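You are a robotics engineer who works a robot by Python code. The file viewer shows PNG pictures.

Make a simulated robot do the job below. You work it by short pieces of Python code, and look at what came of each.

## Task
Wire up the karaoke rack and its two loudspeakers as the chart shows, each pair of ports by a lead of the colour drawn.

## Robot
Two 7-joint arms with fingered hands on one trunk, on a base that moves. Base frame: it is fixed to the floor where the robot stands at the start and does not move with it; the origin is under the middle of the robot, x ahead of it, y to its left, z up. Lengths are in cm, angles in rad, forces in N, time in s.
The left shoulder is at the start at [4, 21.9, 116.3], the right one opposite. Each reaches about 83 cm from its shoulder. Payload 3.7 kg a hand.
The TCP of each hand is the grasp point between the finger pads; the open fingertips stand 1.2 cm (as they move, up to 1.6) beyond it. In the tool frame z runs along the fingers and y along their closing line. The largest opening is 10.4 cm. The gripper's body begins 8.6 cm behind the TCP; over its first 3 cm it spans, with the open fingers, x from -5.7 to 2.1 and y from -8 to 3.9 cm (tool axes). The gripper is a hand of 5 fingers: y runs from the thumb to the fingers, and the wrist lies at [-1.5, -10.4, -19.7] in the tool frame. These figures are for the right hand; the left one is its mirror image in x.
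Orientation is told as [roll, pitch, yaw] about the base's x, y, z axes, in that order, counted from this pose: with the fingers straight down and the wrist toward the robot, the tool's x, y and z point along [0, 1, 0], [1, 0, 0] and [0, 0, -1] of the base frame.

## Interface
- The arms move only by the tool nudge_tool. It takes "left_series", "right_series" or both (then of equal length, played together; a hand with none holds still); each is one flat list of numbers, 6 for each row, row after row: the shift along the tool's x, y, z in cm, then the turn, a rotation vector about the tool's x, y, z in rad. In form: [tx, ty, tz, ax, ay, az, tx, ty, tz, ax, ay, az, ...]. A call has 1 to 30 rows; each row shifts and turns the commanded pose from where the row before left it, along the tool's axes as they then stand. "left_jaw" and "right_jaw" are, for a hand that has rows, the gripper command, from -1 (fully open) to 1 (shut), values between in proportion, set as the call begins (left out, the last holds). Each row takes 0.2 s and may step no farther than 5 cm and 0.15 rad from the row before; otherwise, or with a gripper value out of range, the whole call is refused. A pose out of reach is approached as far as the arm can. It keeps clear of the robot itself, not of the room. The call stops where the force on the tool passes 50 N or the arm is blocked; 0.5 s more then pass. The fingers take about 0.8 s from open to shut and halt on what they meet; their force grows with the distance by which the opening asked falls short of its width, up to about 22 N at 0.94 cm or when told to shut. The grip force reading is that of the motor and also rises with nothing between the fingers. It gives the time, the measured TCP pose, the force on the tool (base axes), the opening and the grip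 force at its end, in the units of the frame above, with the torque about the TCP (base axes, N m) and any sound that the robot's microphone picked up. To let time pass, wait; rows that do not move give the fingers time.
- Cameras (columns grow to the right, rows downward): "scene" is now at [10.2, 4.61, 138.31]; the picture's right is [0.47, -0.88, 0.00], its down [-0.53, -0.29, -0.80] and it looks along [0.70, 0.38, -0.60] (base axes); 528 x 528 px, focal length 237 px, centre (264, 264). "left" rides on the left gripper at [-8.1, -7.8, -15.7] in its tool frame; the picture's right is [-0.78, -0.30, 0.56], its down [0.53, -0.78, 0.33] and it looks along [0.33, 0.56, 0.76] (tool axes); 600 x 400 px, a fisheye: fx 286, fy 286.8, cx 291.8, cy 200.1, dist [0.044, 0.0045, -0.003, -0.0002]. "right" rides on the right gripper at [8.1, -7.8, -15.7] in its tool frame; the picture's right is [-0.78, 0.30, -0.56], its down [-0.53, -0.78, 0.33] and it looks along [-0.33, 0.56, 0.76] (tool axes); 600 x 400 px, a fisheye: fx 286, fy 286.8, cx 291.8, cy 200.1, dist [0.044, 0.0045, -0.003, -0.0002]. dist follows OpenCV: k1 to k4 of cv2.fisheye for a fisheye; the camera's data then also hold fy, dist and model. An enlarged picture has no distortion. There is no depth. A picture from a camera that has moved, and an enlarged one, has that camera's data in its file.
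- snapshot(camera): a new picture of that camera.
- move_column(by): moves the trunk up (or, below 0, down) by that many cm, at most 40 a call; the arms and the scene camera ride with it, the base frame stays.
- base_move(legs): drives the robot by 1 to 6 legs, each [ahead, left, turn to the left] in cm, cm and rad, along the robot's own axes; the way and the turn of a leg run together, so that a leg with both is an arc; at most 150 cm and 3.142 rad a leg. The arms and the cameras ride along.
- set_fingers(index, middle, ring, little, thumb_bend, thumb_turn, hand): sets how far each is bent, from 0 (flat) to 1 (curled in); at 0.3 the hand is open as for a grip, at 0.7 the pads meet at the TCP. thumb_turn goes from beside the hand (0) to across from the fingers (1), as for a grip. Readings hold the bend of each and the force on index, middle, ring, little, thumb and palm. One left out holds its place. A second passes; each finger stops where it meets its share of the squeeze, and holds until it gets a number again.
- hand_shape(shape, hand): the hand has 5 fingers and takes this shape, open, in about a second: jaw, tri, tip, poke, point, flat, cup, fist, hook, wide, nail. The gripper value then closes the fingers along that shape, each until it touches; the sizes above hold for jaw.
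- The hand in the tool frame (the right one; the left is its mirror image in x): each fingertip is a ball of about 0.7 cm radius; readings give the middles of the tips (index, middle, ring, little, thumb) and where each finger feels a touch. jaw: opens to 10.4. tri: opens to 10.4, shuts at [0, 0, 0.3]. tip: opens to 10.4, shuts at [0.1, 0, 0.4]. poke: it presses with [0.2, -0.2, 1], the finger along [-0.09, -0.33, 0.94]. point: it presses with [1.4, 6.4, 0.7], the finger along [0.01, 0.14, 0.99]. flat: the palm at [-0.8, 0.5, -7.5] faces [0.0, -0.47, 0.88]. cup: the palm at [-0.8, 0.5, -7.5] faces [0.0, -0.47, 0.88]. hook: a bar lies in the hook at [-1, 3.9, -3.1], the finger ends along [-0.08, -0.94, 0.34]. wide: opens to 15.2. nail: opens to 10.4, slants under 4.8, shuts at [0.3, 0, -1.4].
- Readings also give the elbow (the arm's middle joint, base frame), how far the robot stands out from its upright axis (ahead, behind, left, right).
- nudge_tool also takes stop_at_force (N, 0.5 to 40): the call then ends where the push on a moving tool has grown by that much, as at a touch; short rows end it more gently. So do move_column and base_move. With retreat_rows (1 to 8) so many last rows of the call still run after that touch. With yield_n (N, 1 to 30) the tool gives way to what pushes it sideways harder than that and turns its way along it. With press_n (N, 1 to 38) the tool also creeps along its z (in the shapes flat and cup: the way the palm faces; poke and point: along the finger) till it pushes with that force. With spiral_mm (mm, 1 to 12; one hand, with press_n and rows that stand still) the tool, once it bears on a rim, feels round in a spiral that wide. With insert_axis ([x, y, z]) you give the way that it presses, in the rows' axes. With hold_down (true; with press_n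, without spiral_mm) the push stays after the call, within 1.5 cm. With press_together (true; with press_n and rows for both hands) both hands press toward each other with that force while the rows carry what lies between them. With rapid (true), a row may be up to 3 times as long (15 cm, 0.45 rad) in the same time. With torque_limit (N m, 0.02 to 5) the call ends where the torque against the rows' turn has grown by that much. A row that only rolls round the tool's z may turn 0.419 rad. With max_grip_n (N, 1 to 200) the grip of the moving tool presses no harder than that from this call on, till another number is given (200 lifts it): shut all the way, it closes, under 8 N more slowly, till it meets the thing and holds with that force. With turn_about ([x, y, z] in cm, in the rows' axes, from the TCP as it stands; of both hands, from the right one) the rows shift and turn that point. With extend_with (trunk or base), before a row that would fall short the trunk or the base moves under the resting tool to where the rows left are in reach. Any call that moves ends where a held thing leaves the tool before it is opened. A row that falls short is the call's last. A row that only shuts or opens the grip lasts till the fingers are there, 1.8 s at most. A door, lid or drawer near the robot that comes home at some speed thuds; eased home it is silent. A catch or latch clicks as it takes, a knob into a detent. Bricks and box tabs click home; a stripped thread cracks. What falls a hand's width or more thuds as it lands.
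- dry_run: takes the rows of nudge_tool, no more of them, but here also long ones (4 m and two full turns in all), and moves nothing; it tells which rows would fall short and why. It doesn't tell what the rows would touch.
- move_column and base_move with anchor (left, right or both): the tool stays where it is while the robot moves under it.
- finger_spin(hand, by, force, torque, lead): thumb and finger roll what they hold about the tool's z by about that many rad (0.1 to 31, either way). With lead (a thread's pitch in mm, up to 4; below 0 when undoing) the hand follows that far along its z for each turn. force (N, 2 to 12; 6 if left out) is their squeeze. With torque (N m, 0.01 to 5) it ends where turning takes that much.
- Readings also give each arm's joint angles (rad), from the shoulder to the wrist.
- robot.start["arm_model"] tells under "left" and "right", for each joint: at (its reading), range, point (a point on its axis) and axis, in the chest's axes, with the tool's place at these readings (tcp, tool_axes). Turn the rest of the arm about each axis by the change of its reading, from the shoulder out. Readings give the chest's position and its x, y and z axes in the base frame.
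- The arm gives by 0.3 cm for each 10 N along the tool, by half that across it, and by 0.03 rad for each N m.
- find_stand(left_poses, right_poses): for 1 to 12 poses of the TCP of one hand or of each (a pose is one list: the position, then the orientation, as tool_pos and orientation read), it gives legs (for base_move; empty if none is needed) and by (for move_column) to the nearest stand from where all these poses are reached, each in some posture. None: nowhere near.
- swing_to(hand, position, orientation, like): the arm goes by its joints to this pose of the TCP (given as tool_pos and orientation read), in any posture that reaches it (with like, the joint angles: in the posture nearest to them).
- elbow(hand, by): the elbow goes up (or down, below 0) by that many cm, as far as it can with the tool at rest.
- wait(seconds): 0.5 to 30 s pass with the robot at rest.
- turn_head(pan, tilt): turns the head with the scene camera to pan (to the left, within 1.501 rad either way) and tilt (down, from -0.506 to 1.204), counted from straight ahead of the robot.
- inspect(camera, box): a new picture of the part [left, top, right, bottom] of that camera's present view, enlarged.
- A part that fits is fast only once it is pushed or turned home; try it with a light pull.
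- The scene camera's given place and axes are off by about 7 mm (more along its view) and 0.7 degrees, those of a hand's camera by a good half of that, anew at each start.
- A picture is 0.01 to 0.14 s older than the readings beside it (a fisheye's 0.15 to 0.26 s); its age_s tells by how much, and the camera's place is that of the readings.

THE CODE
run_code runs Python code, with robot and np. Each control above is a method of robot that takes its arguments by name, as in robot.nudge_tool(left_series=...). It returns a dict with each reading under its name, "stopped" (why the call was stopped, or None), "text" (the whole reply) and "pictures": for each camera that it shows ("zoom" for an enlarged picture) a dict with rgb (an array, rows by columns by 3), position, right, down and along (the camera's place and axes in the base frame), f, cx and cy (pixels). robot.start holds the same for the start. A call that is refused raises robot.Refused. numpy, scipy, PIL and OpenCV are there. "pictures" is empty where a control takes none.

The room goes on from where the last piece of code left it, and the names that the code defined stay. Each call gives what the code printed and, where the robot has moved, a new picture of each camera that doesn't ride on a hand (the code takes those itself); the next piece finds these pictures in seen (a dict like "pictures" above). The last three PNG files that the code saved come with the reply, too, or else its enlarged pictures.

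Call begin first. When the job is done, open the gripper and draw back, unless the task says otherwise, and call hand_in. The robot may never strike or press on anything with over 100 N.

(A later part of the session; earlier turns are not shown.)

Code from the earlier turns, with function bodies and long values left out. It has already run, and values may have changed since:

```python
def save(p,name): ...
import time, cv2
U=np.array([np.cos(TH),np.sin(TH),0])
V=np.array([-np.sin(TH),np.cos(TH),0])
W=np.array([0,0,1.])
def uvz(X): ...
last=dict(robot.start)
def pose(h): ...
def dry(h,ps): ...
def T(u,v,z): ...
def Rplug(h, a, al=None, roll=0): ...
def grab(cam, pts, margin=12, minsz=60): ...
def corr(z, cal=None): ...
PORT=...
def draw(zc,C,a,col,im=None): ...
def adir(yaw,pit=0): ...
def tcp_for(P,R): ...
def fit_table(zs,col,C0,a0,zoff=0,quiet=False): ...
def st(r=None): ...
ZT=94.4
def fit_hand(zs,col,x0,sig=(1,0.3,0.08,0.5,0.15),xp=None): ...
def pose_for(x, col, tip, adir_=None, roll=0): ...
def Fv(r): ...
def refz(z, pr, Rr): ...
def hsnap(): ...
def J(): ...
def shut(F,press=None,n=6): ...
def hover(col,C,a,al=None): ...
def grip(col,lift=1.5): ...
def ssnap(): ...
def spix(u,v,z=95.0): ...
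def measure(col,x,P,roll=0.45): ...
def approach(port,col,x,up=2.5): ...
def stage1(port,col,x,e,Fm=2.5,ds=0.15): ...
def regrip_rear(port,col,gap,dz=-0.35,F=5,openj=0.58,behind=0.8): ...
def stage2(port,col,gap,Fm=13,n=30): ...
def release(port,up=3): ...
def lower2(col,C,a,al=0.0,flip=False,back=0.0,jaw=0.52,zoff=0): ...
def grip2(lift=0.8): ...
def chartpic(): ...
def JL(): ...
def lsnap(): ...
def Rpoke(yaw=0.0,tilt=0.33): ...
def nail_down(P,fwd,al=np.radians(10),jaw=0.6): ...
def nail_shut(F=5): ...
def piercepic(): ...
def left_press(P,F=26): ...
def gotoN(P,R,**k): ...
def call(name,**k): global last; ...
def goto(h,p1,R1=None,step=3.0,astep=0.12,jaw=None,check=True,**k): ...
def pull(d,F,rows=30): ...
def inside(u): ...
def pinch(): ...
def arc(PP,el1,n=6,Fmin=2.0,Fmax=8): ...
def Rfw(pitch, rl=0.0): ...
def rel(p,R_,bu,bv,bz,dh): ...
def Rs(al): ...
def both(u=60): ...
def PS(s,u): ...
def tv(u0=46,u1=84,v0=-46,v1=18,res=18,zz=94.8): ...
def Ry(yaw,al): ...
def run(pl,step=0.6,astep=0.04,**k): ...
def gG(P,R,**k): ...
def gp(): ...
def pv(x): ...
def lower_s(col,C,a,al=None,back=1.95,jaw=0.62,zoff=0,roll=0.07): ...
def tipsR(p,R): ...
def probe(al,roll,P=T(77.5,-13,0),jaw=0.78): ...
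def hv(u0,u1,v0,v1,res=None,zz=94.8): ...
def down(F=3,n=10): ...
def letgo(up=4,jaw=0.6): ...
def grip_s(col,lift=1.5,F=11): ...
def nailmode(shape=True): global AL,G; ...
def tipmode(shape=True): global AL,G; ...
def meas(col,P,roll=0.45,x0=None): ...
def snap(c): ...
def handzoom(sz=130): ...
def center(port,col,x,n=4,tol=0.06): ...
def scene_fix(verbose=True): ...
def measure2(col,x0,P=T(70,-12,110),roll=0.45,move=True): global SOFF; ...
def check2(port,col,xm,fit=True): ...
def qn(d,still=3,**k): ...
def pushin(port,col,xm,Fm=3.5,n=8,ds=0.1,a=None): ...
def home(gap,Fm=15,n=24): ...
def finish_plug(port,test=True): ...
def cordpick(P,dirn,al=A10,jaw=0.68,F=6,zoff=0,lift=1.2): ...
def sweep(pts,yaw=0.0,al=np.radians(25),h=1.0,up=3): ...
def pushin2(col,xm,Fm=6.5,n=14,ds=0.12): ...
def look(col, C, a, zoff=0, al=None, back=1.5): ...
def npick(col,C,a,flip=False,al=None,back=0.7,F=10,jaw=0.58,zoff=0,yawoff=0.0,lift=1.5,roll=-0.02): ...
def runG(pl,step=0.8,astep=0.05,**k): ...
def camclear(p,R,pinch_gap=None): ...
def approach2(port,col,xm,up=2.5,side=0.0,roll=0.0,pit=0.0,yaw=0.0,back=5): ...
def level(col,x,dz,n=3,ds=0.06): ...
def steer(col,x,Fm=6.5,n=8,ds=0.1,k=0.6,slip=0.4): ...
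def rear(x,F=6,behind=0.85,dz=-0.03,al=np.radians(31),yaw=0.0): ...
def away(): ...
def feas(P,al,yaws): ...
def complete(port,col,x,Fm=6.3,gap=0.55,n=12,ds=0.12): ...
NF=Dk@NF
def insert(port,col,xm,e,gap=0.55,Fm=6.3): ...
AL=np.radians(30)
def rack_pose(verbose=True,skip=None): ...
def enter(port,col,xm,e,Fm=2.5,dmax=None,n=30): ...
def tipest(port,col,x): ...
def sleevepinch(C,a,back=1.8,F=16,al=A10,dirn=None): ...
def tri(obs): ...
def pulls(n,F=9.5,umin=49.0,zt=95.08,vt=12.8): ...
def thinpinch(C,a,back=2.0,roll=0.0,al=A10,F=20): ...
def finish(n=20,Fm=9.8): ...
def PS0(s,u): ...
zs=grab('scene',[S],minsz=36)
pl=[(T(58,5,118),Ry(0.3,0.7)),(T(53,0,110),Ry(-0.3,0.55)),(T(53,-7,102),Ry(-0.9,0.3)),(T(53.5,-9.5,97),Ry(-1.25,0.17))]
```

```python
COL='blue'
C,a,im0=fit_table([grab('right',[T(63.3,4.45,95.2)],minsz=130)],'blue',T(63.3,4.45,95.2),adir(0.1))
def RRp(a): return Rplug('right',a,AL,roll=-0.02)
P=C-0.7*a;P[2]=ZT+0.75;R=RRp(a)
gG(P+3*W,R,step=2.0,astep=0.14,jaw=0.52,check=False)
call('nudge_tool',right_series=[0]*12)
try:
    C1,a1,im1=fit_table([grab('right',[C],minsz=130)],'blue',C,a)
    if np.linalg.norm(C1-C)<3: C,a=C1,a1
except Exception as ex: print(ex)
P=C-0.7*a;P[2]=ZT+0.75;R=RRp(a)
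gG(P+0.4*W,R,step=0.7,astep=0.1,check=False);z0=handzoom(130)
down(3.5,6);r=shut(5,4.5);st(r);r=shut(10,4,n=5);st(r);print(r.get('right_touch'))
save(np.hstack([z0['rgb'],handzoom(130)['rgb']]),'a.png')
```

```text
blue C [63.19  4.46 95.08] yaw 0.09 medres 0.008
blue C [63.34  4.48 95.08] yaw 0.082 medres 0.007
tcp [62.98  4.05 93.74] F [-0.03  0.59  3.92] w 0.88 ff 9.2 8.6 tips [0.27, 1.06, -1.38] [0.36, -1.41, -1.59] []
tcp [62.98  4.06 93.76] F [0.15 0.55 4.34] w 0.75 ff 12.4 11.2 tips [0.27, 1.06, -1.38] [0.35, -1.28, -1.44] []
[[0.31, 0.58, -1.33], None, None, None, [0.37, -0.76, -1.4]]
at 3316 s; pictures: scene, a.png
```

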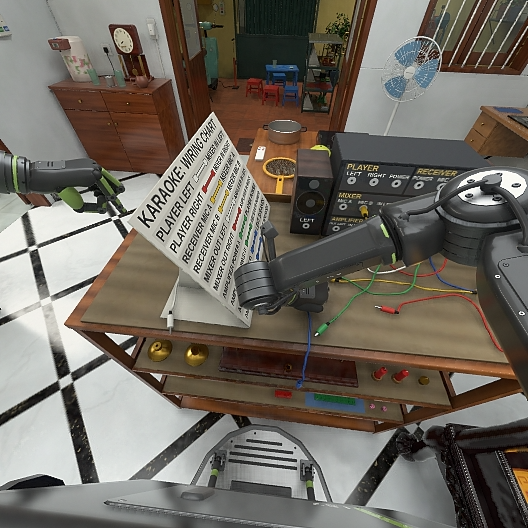

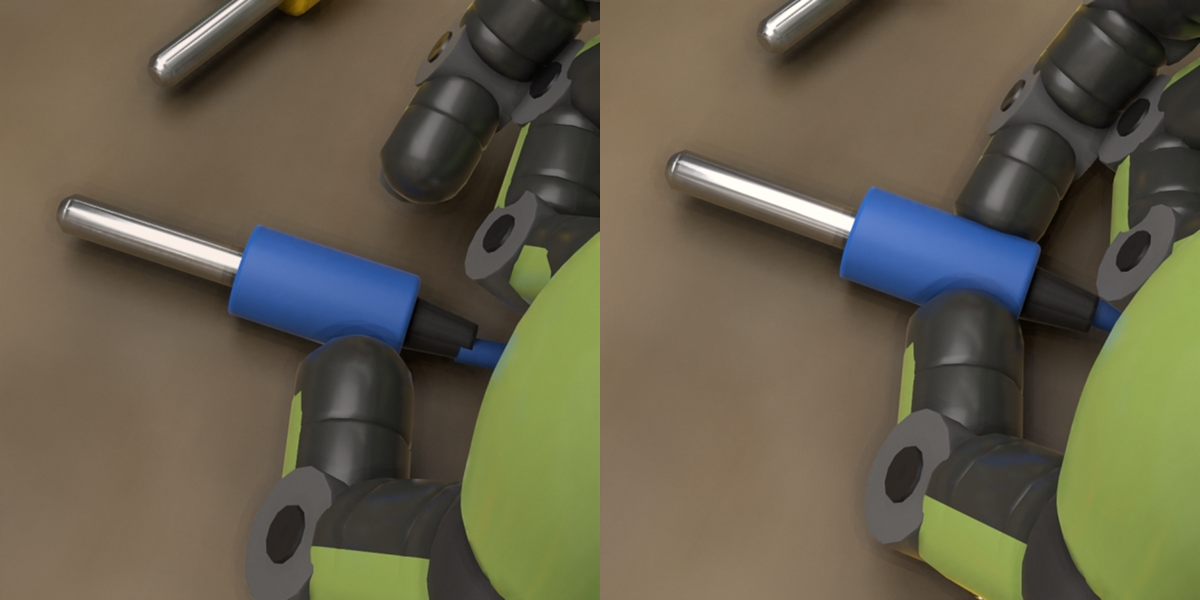

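```python
goto('right',pose('right')[0]+1.5*W,step=0.4);st(call('wait',seconds=0.5))
x0,_=fit_hand([handzoom(115)],COL,np.array([0.7,0,0,0,0]),sig=(0.5,0.3,0.3,0.4,0.1))
pl=[(T(58,4,104),Ry(0.3,0.8)),(T(53,5,115),Ry(0.5,1.1)),(T(52,6,126),Ry(0.7,1.25)),(T(53,7,134),Ry(0.8,1.3)),(T(57,11,134),Ry(0.8,1.3))]
runG(pl,step=0.6,astep=0.05,stop_at_force=3);call('wait',seconds=5);J()
zs=grab('scene',[T(47,18,94.4),T(47,-6,94.4),T(66,8,104)]);save(np.hstack([handzoom(130)['rgb'],cv2.resize(zs['rgb'],(600,600))]),'a.png')
```

```text
tcp [62.99  3.98 95.17] F [-0.57 -0.05 -0.16] w 0.66 ff 6.0 5.8 tips [0.29, 1.01, -1.29] [0.34, -1.42, -1.47] []
in hand [0.75, 0.034, -0.086, 0.024, 0.024, 0.0, -0.0]
right hand would fall short: row 2, 3, 4, 5 (row 2: joint 4 at its end (1 is at the shoulder); short by 3.1 cm and 0.087 rad; another posture of the arm reaches the last pose; with extend_with the robot looks for a place from which the rows are in reach)
right fingertips at the last pose, as now bent (base frame): [[53.3, 24.7, 133.7], [50.0, 21.3, 133.8], [49.2, 20.5, 132.4], [48.8, 19.8, 131.5], [51.1, 25.7, 133.8]]
Traceback (most recent call last):
  File "code283", line 4, in <module>
    runG(pl,step=0.6,astep=0.05,stop_at_force=3);call('wait',seconds=5);J()
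    ~~~~^^^^^^^^^^^^^^^^^^^^^^^^^^^^^^^^^^^^^^^^
  File "code176", line 3, in runG
    if not d['text'].startswith('every'): print(d['text'][:600]);raise RuntimeError('dry')
                                                                 ^^^^^^^^^^^^^^^^^^^^^^^^^
RuntimeError: dry
at 3318 s; pictures: scene, 6299_zoom.png
```

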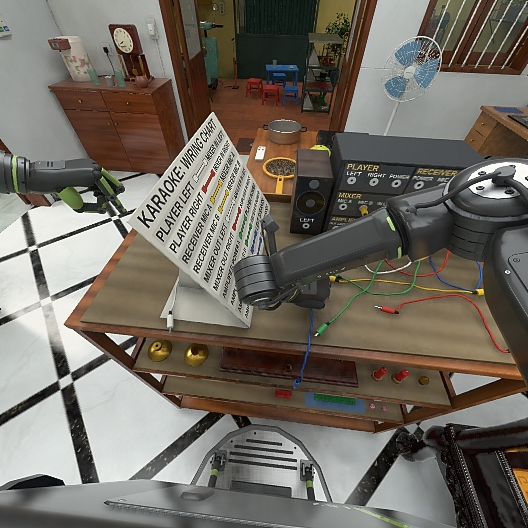

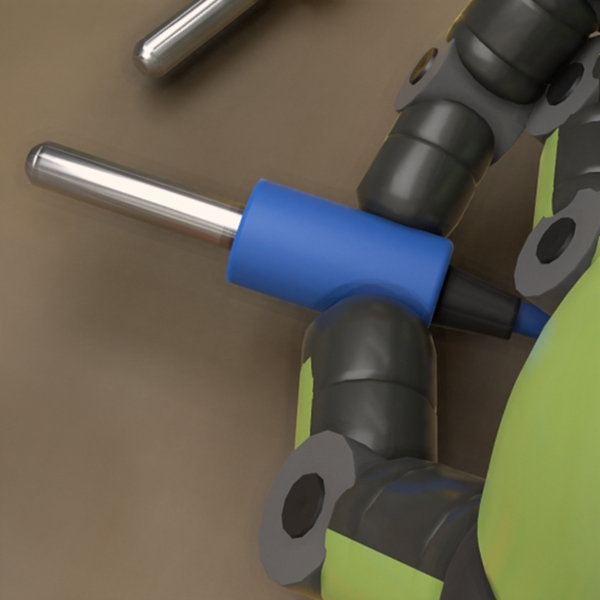

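```python
cands=[[(T(62,4,104),Ry(0.5,0.75)),(T(61,4,115),Ry(0.8,1.0)),(T(60,5,126),Ry(1.0,1.15)),(T(60,7,134),Ry(1.1,1.2)),(T(59,11,134),Ry(1.1,1.2))],
       [(T(62,4,104),Ry(0.6,0.7)),(T(62,4,115),Ry(1.0,0.9)),(T(62,5,126),Ry(1.2,1.0)),(T(61,7,134),Ry(1.3,1.1)),(T(59,11,134),Ry(1.3,1.1))]]
for pl in cands:
    d=dry('right',[(tcp_for(P,R),R) for P,R in pl])['text'];print(d[:150])
    if d.startswith('every'): break
runG(pl,step=0.6,astep=0.05,stop_at_force=3);call('wait',seconds=5);J()
zs=grab('scene',[T(47,18,94.4),T(47,-6,94.4),T(66,8,104)]);save(np.hstack([handzoom(130)['rgb'],cv2.resize(zs['rgb'],(600,600))]),'a.png')
```

```text
every row is in reach
right fingertips at the last pose, as now bent (base frame): [[55.3, 25.5, 133.7], [53.2, 21.4, 134.3], [52.7, 20.2, 133.0], [52
[ 61.87   4.03 103.77] [-1.19  0.2  -0.7 ] 5.9 []
[ 61.14   4.02 115.02] [-0.73  0.39 -0.6 ] 5.6 []
[ 59.9    5.06 125.91] [-0.49 -0.29 -0.2 ] 5.5 []
[ 60.23   6.97 133.97] [-0.29 -0.34 -1.1 ] 5.6 []
[ 58.7  11.  134.2] [-0.36  1.02 -0.2 ] 5.6 []
q [2.443, 0.642, -1.731, 2.285, -2.114, 1.089, -0.222] elbow [ 38.56 -29.78 141.54]
at 3344 s; pictures: scene, a.png
```

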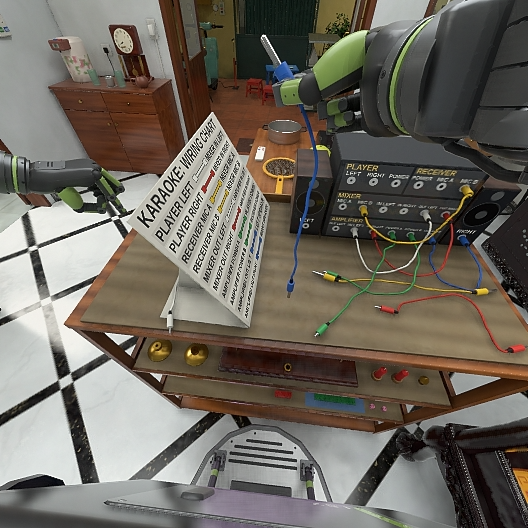

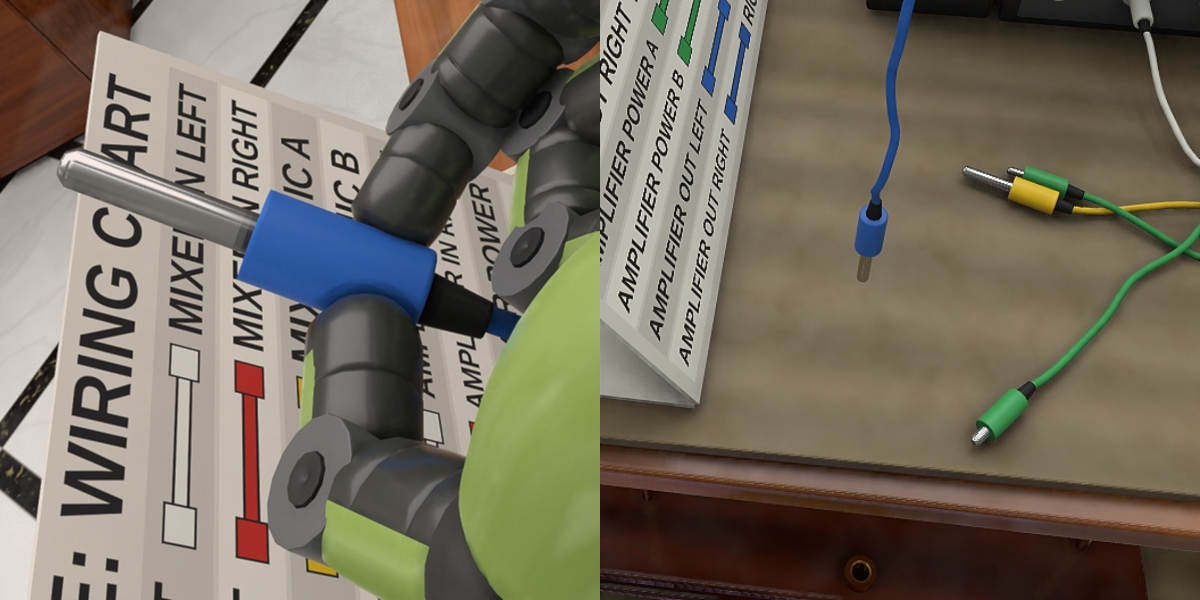

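```python
runG([(T(58,15,133.5),Ry(1.15,1.2))],step=0.3);call('wait',seconds=4)
ims=[grab('scene',[T(47,18,94.4),T(47,-6,94.4),T(66,8,100)])['rgb']]
for P,R in [(T(58,14.5,130.7),Ry(1.15,1.2)),(T(58,8,129.3),Ry(1.15,1.15)),(T(59,0,125),Ry(1.1,1.05))]:
    runG([(P,R)],step=0.35);call('wait',seconds=0.7);ims.append(grab('scene',[T(47,18,94.4),T(47,-6,94.4),T(66,8,100)])['rgb'])
save(np.vstack([np.hstack(ims[:2]),np.hstack(ims[2:])]),'a.png');J()
```

```text
[ 57.88  14.97 133.43] [-0.14  0.66 -0.6 ] 5.6 []
[ 58.09  14.69 130.64] [ 0.36 -0.61  0.5 ] 5.5 []
[ 57.95   7.95 129.25] [-0.68 -0.24 -0.7 ] 5.5 []
[ 58.99  -0.06 125.11] [-0.36 -0.22 -0.8 ] 5.4 []
q [2.395, 1.049, -1.941, 2.494, -2.187, 0.979, -0.515] elbow [ 33.65 -38.59 134.13]
at 3366 s; pictures: scene, a.png
```

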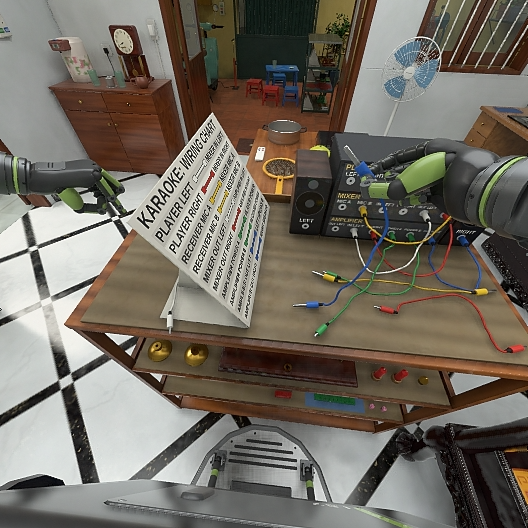

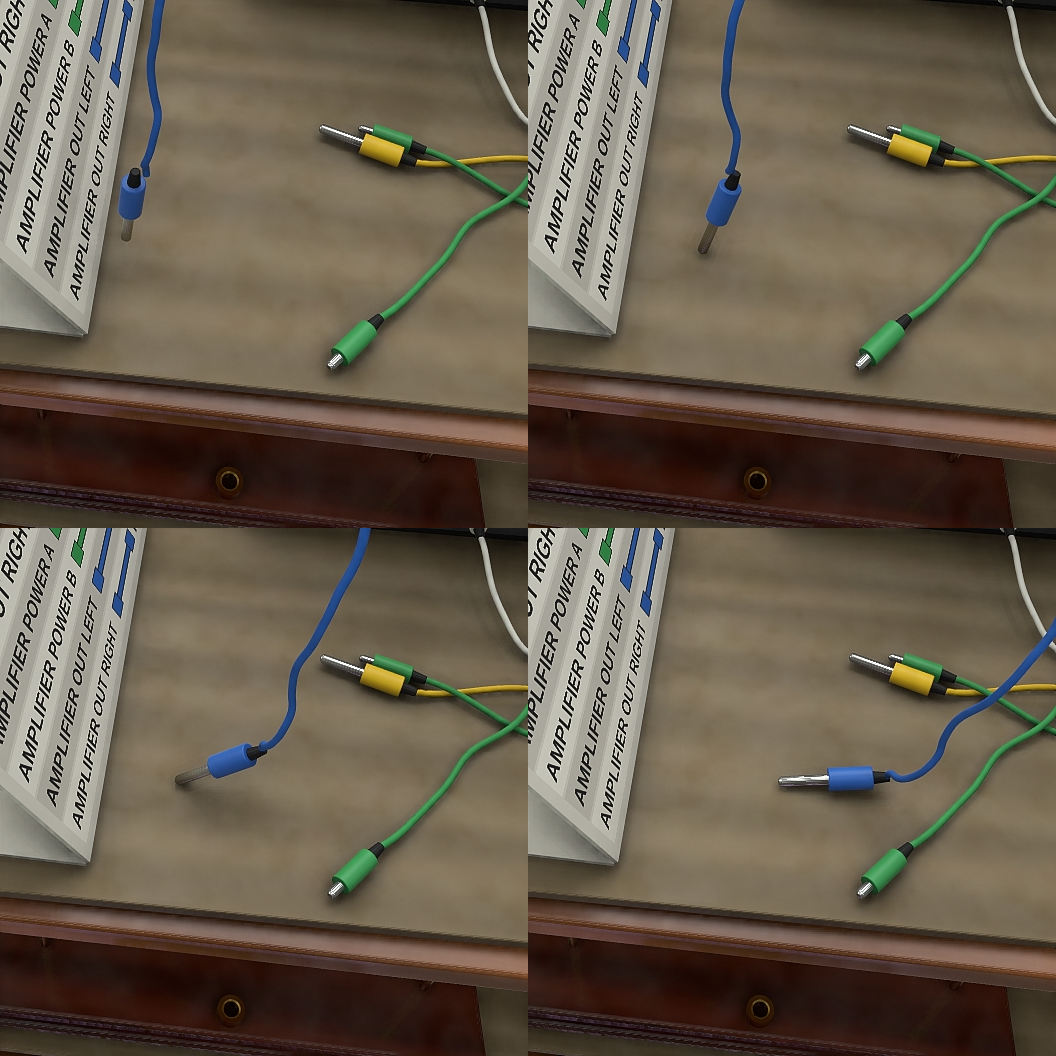

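```python
runG([(T(66,-4,119),Ry(0.7,0.8)),(T(71,-5,112),Ry(0.2,0.55))],step=0.6,astep=0.05)
x,im=measure2(COL,np.array([0.7,0,-0.1,0,0.25]),P=T(72,-5,110));xm=x.copy();print(xm)
save(im,'a.png');save(grab('scene',[T(47,18,94.4),T(47,-16,94.4),T(70,8,100)]),'b.png')
```

```text
[ 65.99  -3.84 119.26] [-0.8  0.1  0.2] 5.4 []
[ 70.81  -4.99 111.66] [-0.29 -0.34  0.  ] 5.6 []
tcp [ 71.92  -4.73 108.74] F [-0.01 -0.08 -0.25] w 0.66 ff 5.2 5.1 tips [0.29, 1.01, -1.29] [0.34, -1.42, -1.47] []
rings ['PL_L', 'PL_R', 'PL_P', 'RC_P', 'RC_A', 'MX_A', 'MX_IL', 'MX_IR', 'AM_OL'] shift [-0.13  0.09  0.04] rot [-0.0011, -0.0015, -0.0023] res 0.003
scene rings 3 shift [-0.19  0.09  0.03] rot [-0.0011, 0.0016, -0.0009] res 0.006
in hand [0.783, 0.068, -0.069, 0.029, 0.143, -0.0, 0.0]
in hand [0.778, 0.096, -0.014, 0.022, 0.133, 0.0, 0.0, 0.015, -0.185]
in hand [0.775, 0.019, -0.179, 0.009, 0.115, 0.0, 0.0, -0.02, -0.018]
[ 0.78  0.02 -0.18  0.01  0.11]
at 3378 s; pictures: scene, a.png, b.png
```

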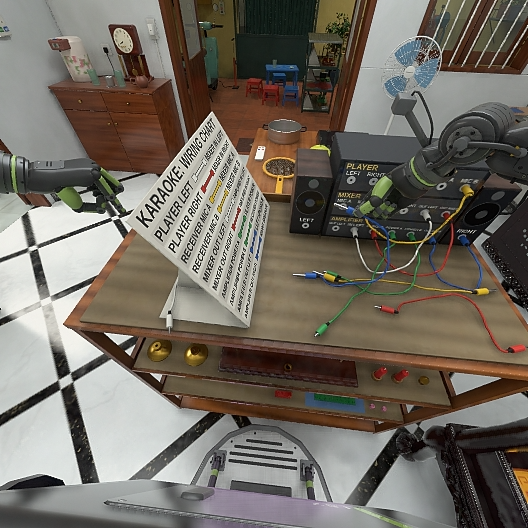

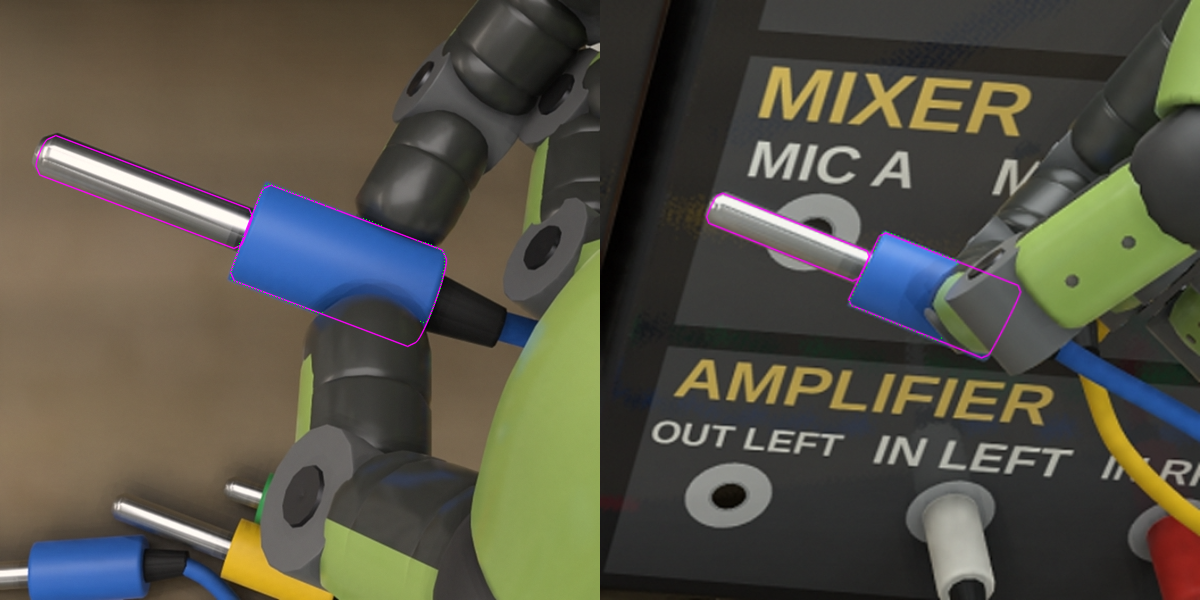

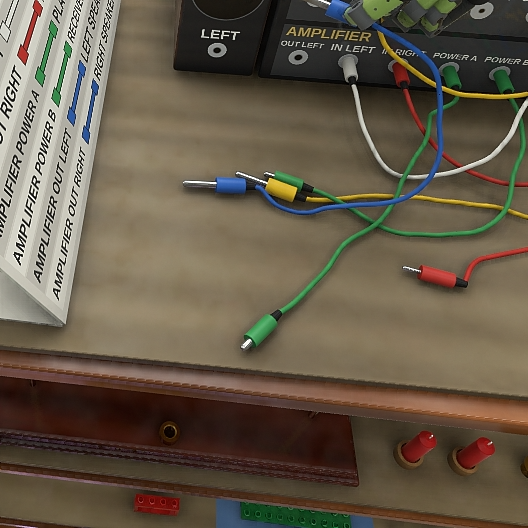

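```python
dn=NF+0.04*W;dn/=np.linalg.norm(dn)
p1,R=pose_for(xm,COL,PORT['AM_OL']-NF*5+4*W,dn)
gG(T(70,-3,108),R,step=1.0,astep=0.07)
x,e=approach2('AM_OL',COL,xm,up=2.5,back=4,pit=0.04)
save(np.hstack([handzoom(200)['rgb'],cv2.resize(hsnap()['rgb'],(900,600))]),'a.png')
```

```text
camera to face with pin 60% in: 2.41
tip-port [-0.49  0.31 -0.04] dir [0.03 0.04] dx [0.01 0.05 0.03]
tip-port [-0.62  0.17 -0.01] dir [0.03 0.04] dx [0.02 0.05 0.03]
tip-port [-0.79  0.05 -0.2 ] dir [0.03 0.04] dx [0.01 0.05 0.03]
tip-port [-0.71 -0.17  0.15] dir [0.03 0.04] dx [0.01 0.05 0.03]
q [1.768, 0.215, -2.122, 1.459, -1.895, 1.604, -0.136] elbow [ 52.42 -17.23 126.56]
tcp [75.41 -4.79 96.5 ] F [-0.04 -0.25 -0.25] w 0.65 ff 4.7 4.8 tips [0.29, 1.01, -1.29] [0.34, -1.42, -1.47] []
at 3392 s; pictures: scene, a.png
```

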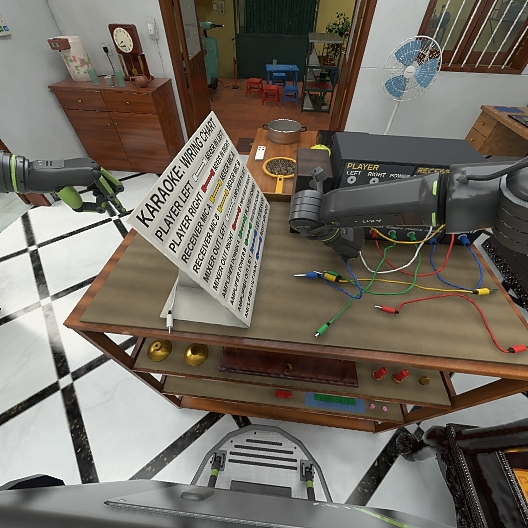

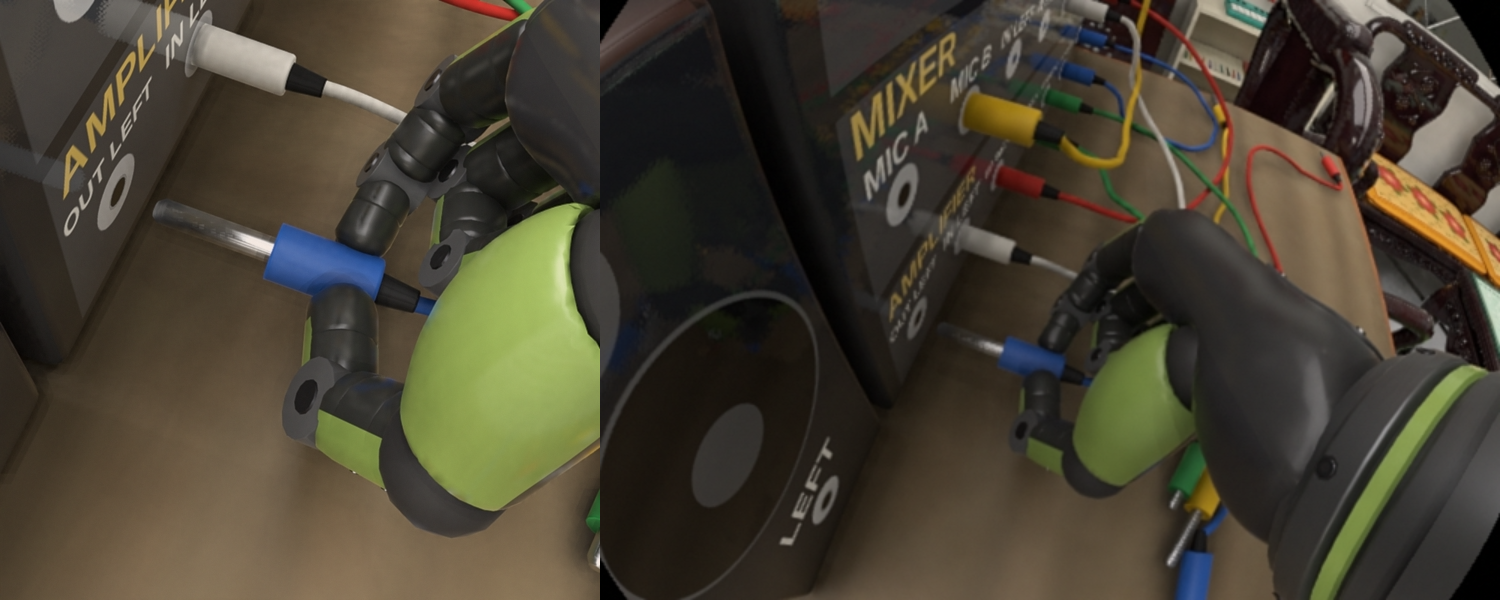

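```python
qn([0,0.1,-0.08]);x,e,_=check2('AM_OL',COL,xm)
x,e=enter('AM_OL',COL,xm,e,Fm=2.2)
xf,im=fit_hand([handzoom(115)],COL,x,sig=(0.5,0.3,0.03,0.4,0.1));save(im,'a.png');print(e,camclear(*pose('right')))
```

```text
tip-port [-0.95  0.26 -0.11] dir [0.03 0.04] dx [0.01 0.05 0.03]
F [ 0.15 -0.06 -0.15] w 0.65 4.8 [] tip-port [-0.44  0.07  0.18] dir [0.03 0.04] dx [0.01 0.05 0.03]
F [ 0.28 -0.12 -0.11] w 0.65 4.7 [] tip-port [-0.19 -0.03 -0.15] dir [0.03 0.04] dx [0.02 0.05 0.03]
F [ 0.53 -0.11 -0.06] w 0.65 4.7 [] tip-port [-0.01  0.33  0.1 ] dir [0.03 0.04] dx [0.02 0.05 0.03]
F [-0.04  0.11  0.  ] w 0.65 4.6 [] tip-port [ 0.03 -0.11 -0.  ] dir [0.03 0.04] dx [0.01 0.05 0.03]
F [0.22 0.08 0.15] w 0.65 4.7 [] tip-port [ 0.08 -0.04 -0.03] dir [0.03 0.04] dx [0.01 0.05 0.03]
F [-0.38  0.44  0.27] w 0.65 4.7 [] tip-port [ 0.45 -0.05  0.02] dir [0.03 0.04] dx [0.01 0.05 0.03]
F [-0.15  0.13  0.29] w 0.65 4.7 [] tip-port [ 0.33 -0.12 -0.03] dir [0.02 0.04] dx [0.01 0.04 0.02]
F [-0.28 -0.01  0.13] w 0.65 4.8 [] tip-port [ 0.57 -0.2  -0.08] dir [0.02 0.04] dx [-0.    0.04  0.02]
F [-0.04  0.45 -0.15] w 0.65 4.9 [] tip-port [ 0.61 -0.08 -0.06] dir [0.03 0.04] dx [-0.01  0.05  0.03]
F [-0.21  0.29  0.16] w 0.65 4.8 [] tip-port [ 0.92 -0.09 -0.  ] dir [0.03 0.04] dx [-0.01  0.04  0.03]
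F [0.33 0.09 0.15] w 0.65 4.8 [] tip-port [ 1.13 -0.11 -0.01] dir [0.01 0.04] dx [-0.01  0.04  0.01]
F [-2.96  0.08  0.85] w 0.61 8.9 [] tip-port [ 1.22 -0.16 -0.17] dir [0.02 0.04] dx [-0.11  0.04  0.02]
in hand [0.669, 0.065, -0.179, 0.033, 0.128, -0.0, 0.0]
[ 1.22 -0.16 -0.17] 2.7774311493054964
at 3405 s; pictures: scene, a.png
```

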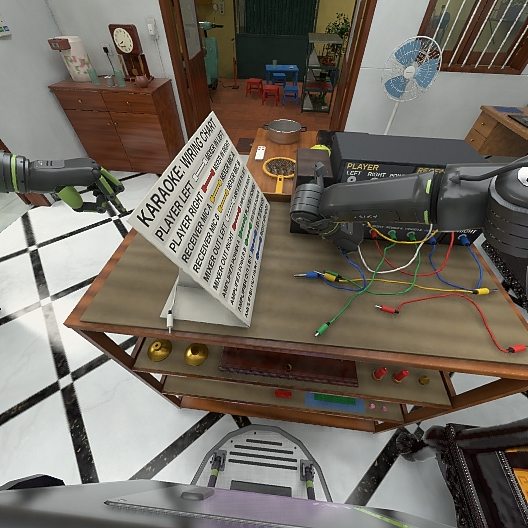

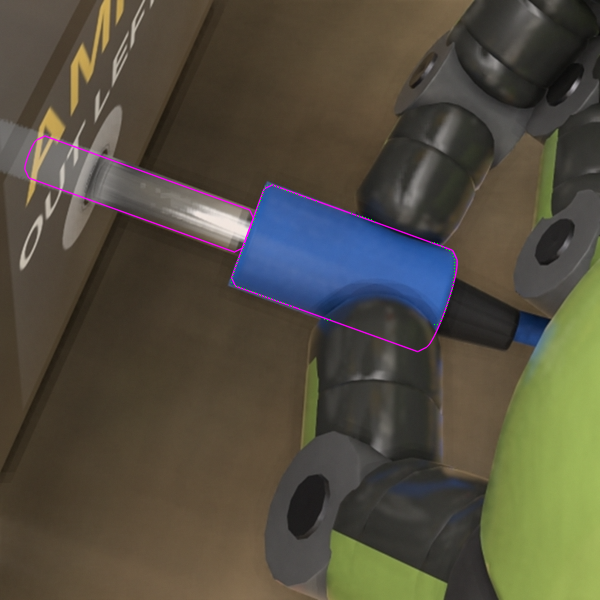

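```python
xf,im=steer(COL,xf,Fm=5.8,n=4,ds=0.18,k=0.3,slip=0.35)
print(last['stopped'],Fv(last))
if not last['stopped'] and Fv(last)[0]<-2.5:
    im2=rear(xf);ok=home(1.4);z=handzoom(130)
    if ok: z=finish_plug('AM_OL')
    save(np.hstack([im,im2[:,600:],z['rgb']]),'a.png');print(ok)
```

```text
F [-6.43  0.    0.63] w 0.61 10.3 [] [ 0.65  0.04 -0.18  0.04  0.13] dir [0.03 0.05] cam 2.7
None [-6.43  0.    0.63]
tcp [76.05 -4.99 96.3 ] F [-0.01  0.09 -0.14] w 0.0 ff 0.0 0.0 tips [0.51, 0.32, -1.38] [0.33, -0.78, -1.45] []
None
0.14 F [-0.36 -0.12 -0.12] w 0.0 0.0 0.1 []
0.33 F [ 0.08 -0.2   0.33] w 0.0 0.1 0.1 []
0.42 F [ 0.15  0.29 -0.11] w 0.0 0.1 0.0 []
0.51 F [ 0.34 -0.33  0.17] w 0.0 0.0 0.1 []
0.88 F [ 0.29  0.01 -0.2 ] w 0.0 0.0 0.0 []
0.99 F [0.28 0.08 0.35] w 0.0 0.0 0.1 []
1.09 F [ 0.11 -0.23 -0.22] w 0.0 0.0 0.1 []
1.24 F [ 0.13 -0.26  0.21] w 0.0 0.2 0.1 []
1.24 F [-0.18 -0.22 -0.08] w 0.0 0.0 0.0 []
1.49 F [-0.08  0.27 -0.04] w 0.0 0.0 0.0 []
1.79 F [-0.03  0.22  0.09] w 0.0 0.0 0.0 []
1.79 F [-0.73  0.2  -0.06] w 0.0 0.0 0.0 []
1.88 F [-0.4  -0.16  0.12] w 0.0 0.0 0.1 []
2.17 F [-0.14  0.07  0.47] w 0.0 0.1 0.1 []
2.22 F [-0.13  0.14  0.29] w 0.0 0.1 0.1 []
2.35 F [-0.4   0.03  0.13] w 0.0 0.0 0.0 []
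2.63 F [-0.45 -0.04  0.48] w 0.0 0.0 0.0 []
2.66 F [-0.4  -0.18  0.26] w 0.0 0.1 0.1 []
2.75 F [-0.31 -0.36  0.07] w 0.0 0.1 0.0 []
False
at 3430 s; pictures: scene, a.png
```

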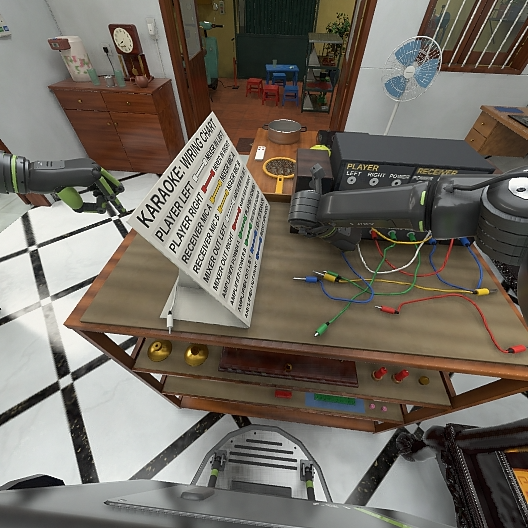

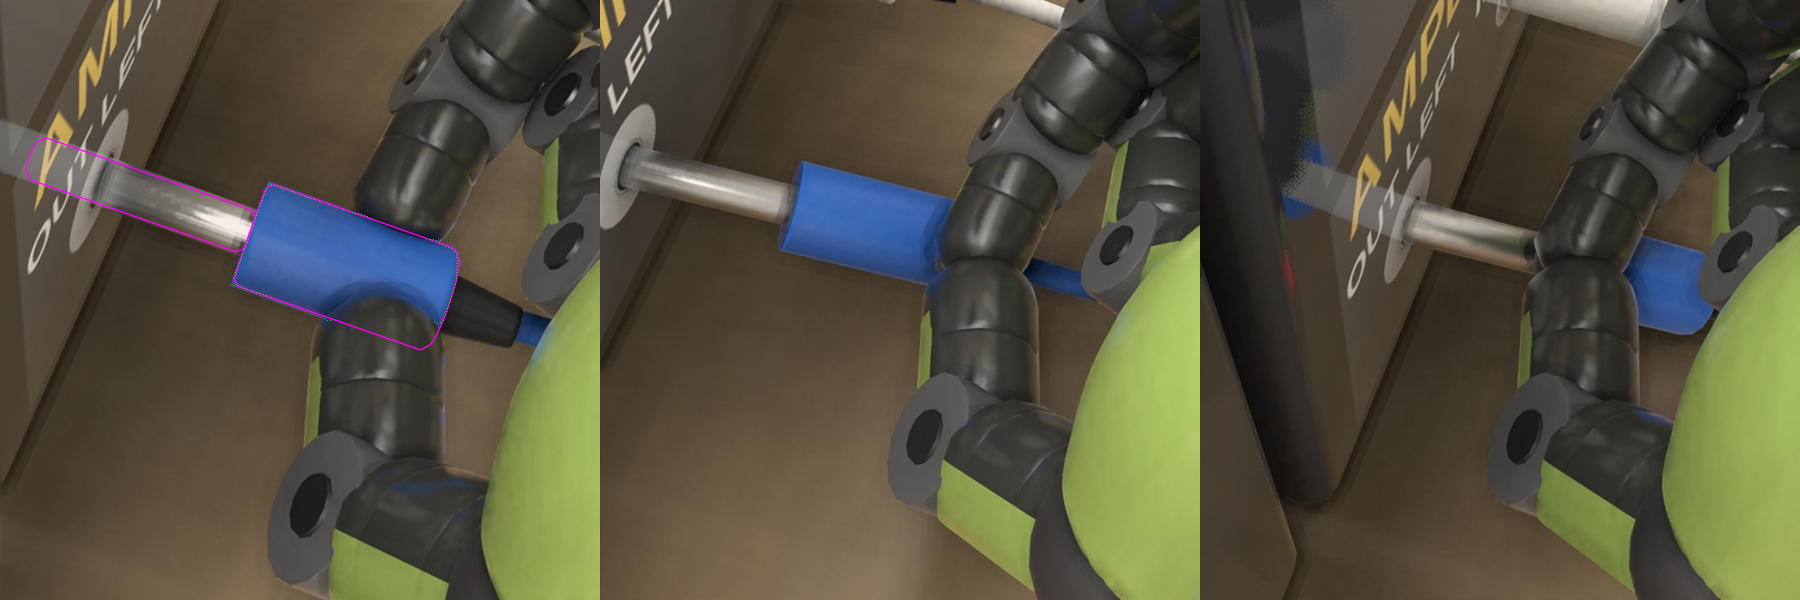

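```python
qn([-0.3,0,1.0],still=0);qn([-3.2,0,0.8],still=0);call('nudge_tool',right_series=[0]*24,right_jaw=0.52);call('wait',seconds=0.5)
pr,Rr=rack_pose()
Pp=PORT['AM_OL']-NF*3-0.5*W
za=refz(grab('right',[Pp],minsz=150),pr,Rr)
qn([-1,-5,2],still=3);call('wait',seconds=0.5);pr,Rr=rack_pose()
zb=refz(grab('right',[Pp],minsz=150),pr,Rr)
zs=grab('scene',[Pp],minsz=40)
save(np.hstack([za['rgb'],zb['rgb'],cv2.resize(zs['rgb'],(600,600))]),'a.png')
```

```text
rings [] shift [0. 0. 0.] rot [0.0, 0.0, 0.0] res None
rings [] shift [0. 0. 0.] rot [0.0, 0.0, 0.0] res None
at 3440 s; pictures: scene, a.png
```

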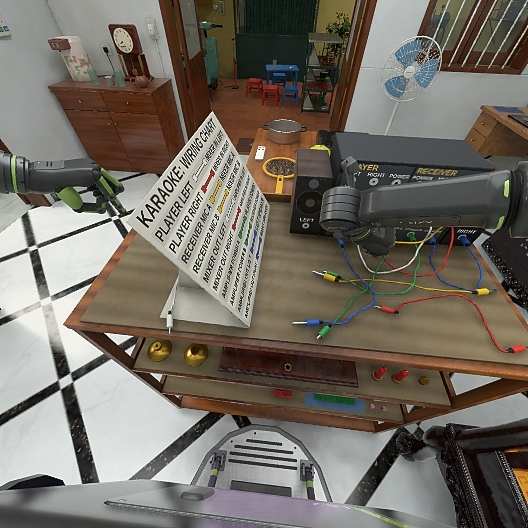

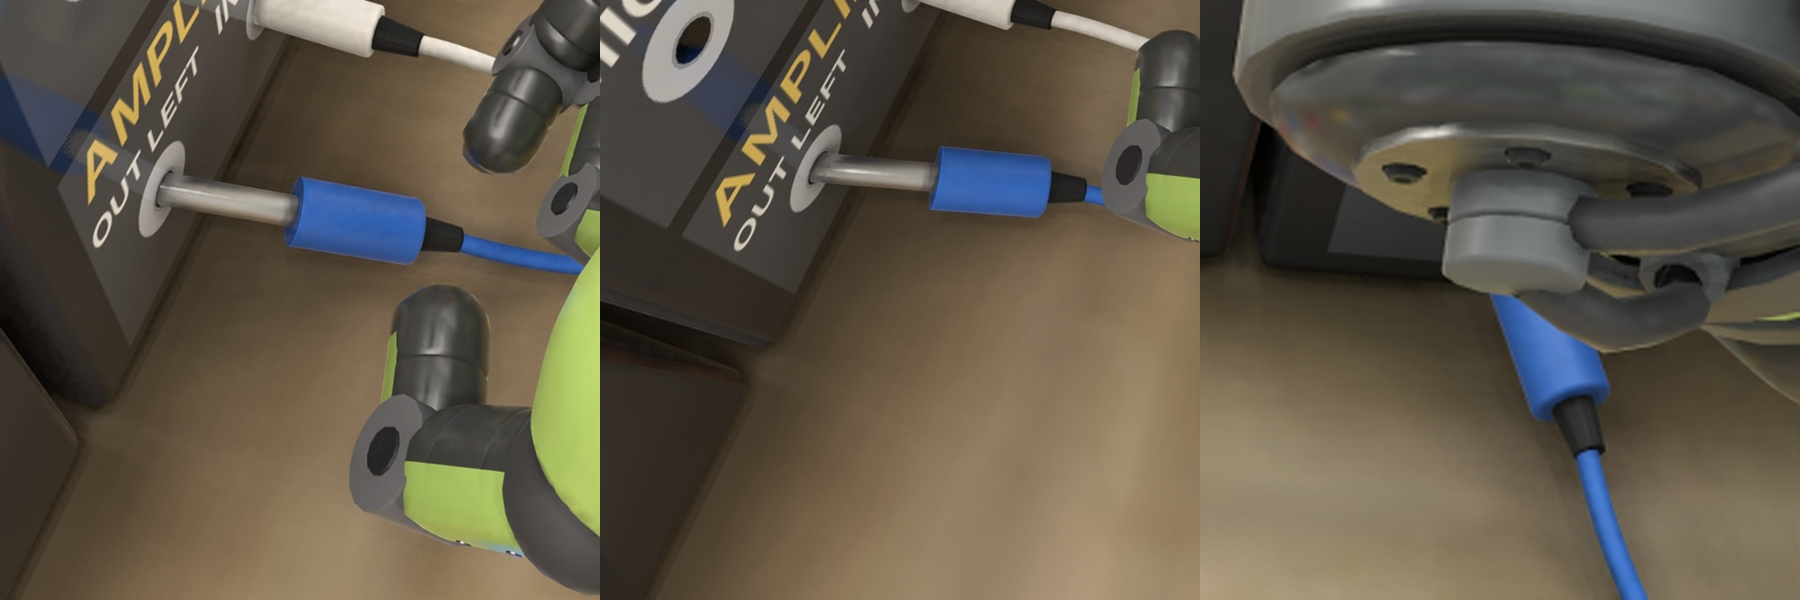

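```python
k5=528/600
b1=tri([(za,(296,212)),(zb,(335,178))]);b2=tri([(za,(422,231)),(zb,(450,187))]);b3=tri([(za,(463,238)),(zb,(487,191))]);b3s=tri([(za,(463,238)),(zb,(487,191)),(zs,(389*k5,452*k5))])
print(uvz(PORT['AM_OL']),uvz(b1),uvz(b2),uvz(b3),uvz(b3s))
print(uvz(tri([(za,(161,188)),(zb,(216,168))])))
```

```text
[80.9  -4.56 97.88] [78.97 -5.41 96.85] [76.47 -6.2  96.09] [75.6  -6.43 95.86] [75.6  -6.39 95.97]
[81.41 -4.67 97.64]
at 3440 s; pictures: none, as the robot has not moved
```

```python
a=b2*0+(b1-b2);a/=np.linalg.norm(a);C=(b1+b2)/2+T(-0.15,0.05,0.1)
R=Rplug('right',adir(0.12),np.radians(37),roll=-0.02);P=C-0.8*a
gG(P+3.5*W-1*U,R,step=0.8,jaw=0.55,stop_at_force=3,check=False);gG(P+1.5*W,R,step=0.4,stop_at_force=2,check=False);call('wait',seconds=0.5);zA=handzoom(130)
r=gG(P,R,step=0.3,stop_at_force=2,check=False);call('wait',seconds=0.5);zB=handzoom(130);print(uvz(gp()),uvz(P));st()
save(np.hstack([draw(corr(zA),C,a,'blue'),draw(corr(zB),C,a,'blue')]),'a.png')
```

```text
STOPPED nudge_tool stopped in row 6 (right hand): the force on the tool changed by as much as was asked; the commanded pose now l
STOPPED nudge_tool stopped in row 3 (right hand): the force on the tool changed by as much as was asked; the commanded pose now l
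[76.89 -5.98 98.12] [76.83 -5.98 96.35]
tcp [77.43 -6.25 96.87] F [-0.39  0.06  1.19] w 2.33 ff 0.0 0.1 tips [0.18, 1.91, -1.33] [0.25, -1.9, -1.45] []
at 3446 s; pictures: scene, a.png
```

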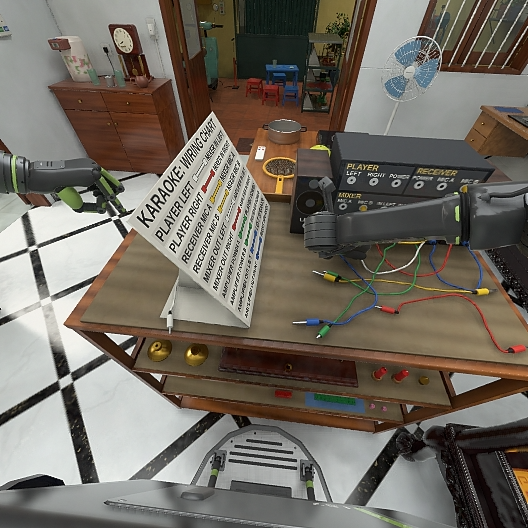

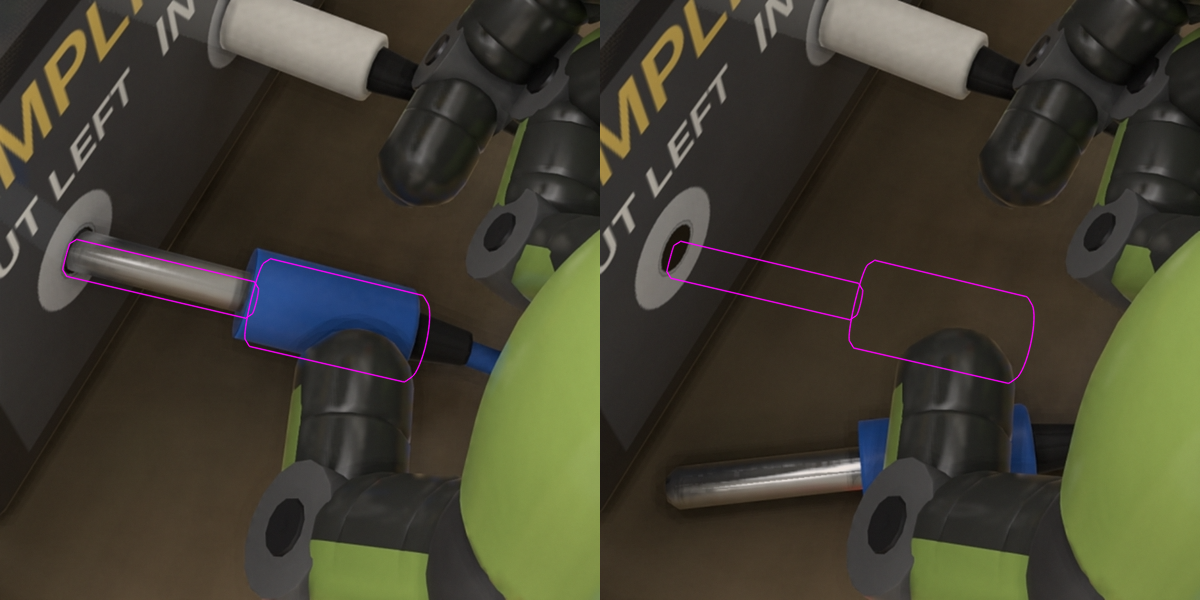

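```python
qn([-1.5,2.0,2.0]);call('wait',seconds=0.5)
save(hv(68,82,-12,6),'b.png')
gG(T(73,0,101),Ry(0.3,AL),step=0.8);call('wait',seconds=0.5)
C,a,im0=fit_table([grab('right',[T(76.5,-3.5,95.2)],minsz=150)],'blue',T(76.5,-3.5,95.2),adir(0.6));save(im0,'a.png')
```

```text
blue C [76.51 -4.1  95.08] yaw 0.599 medres 0.01
at 3451 s; pictures: scene, b.png, a.png
```

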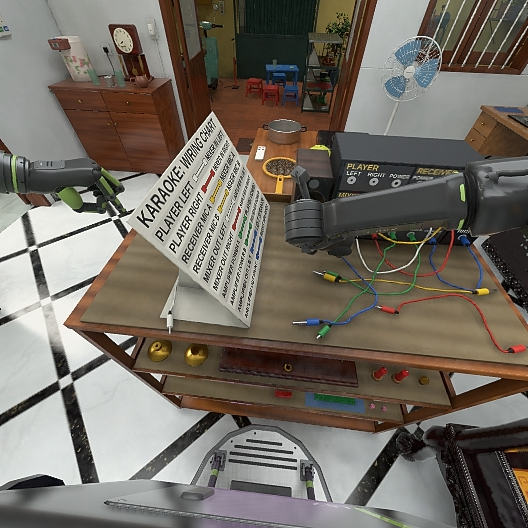

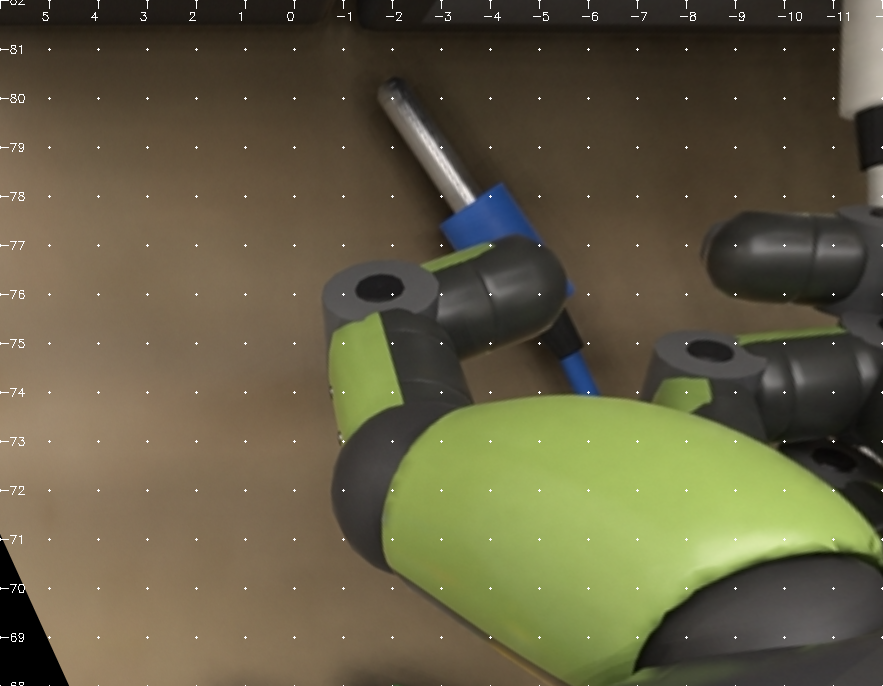

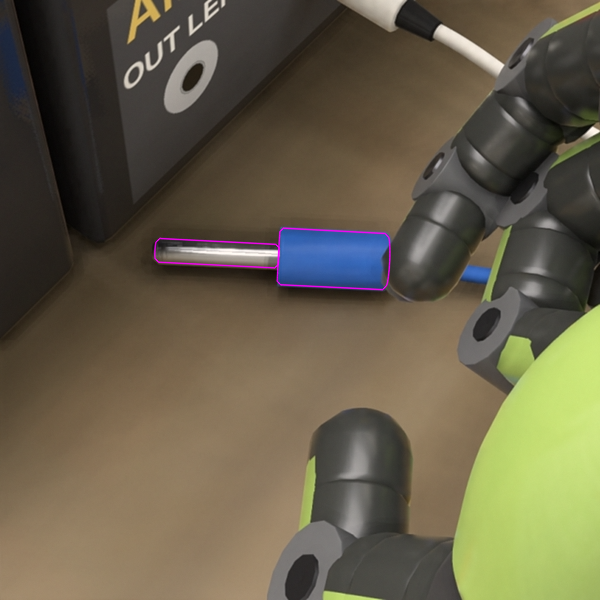

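```python
R=Ry(0.32,AL);R=Rplug('right',adir(0.32),AL,roll=-0.02);P=C-0.75*a;P[2]=ZT+0.75
gG(P+3.5*W+1.0*V,R,step=0.8,jaw=0.56,stop_at_force=3,check=False);r=gG(P+1.6*W+0.3*V,R,step=0.4,stop_at_force=3.5,check=False);st(r)
r=gG(P+0.3*W+0.1*V,R,step=0.3,stop_at_force=3.5,check=False);r=call('wait',seconds=0.5);st(r);print(uvz(gp()),uvz(P))
save(handzoom(170),'a.png')
```

```text
tcp [76.35 -4.62 95.41] F [ 0.41 -0.01  0.5 ] w 2.34 ff 0.1 0.0 tips [0.18, 1.91, -1.33] [0.25, -1.9, -1.45] []
tcp [76.35 -4.48 94.28] F [-0.2  -0.22  1.18] w 2.25 ff 0.1 0.0 tips [0.18, 1.94, -1.27] [0.25, -1.9, -1.45] []
[75.92 -4.27 95.57] [75.89 -4.52 95.15]
at 3457 s; pictures: scene, a.png
```

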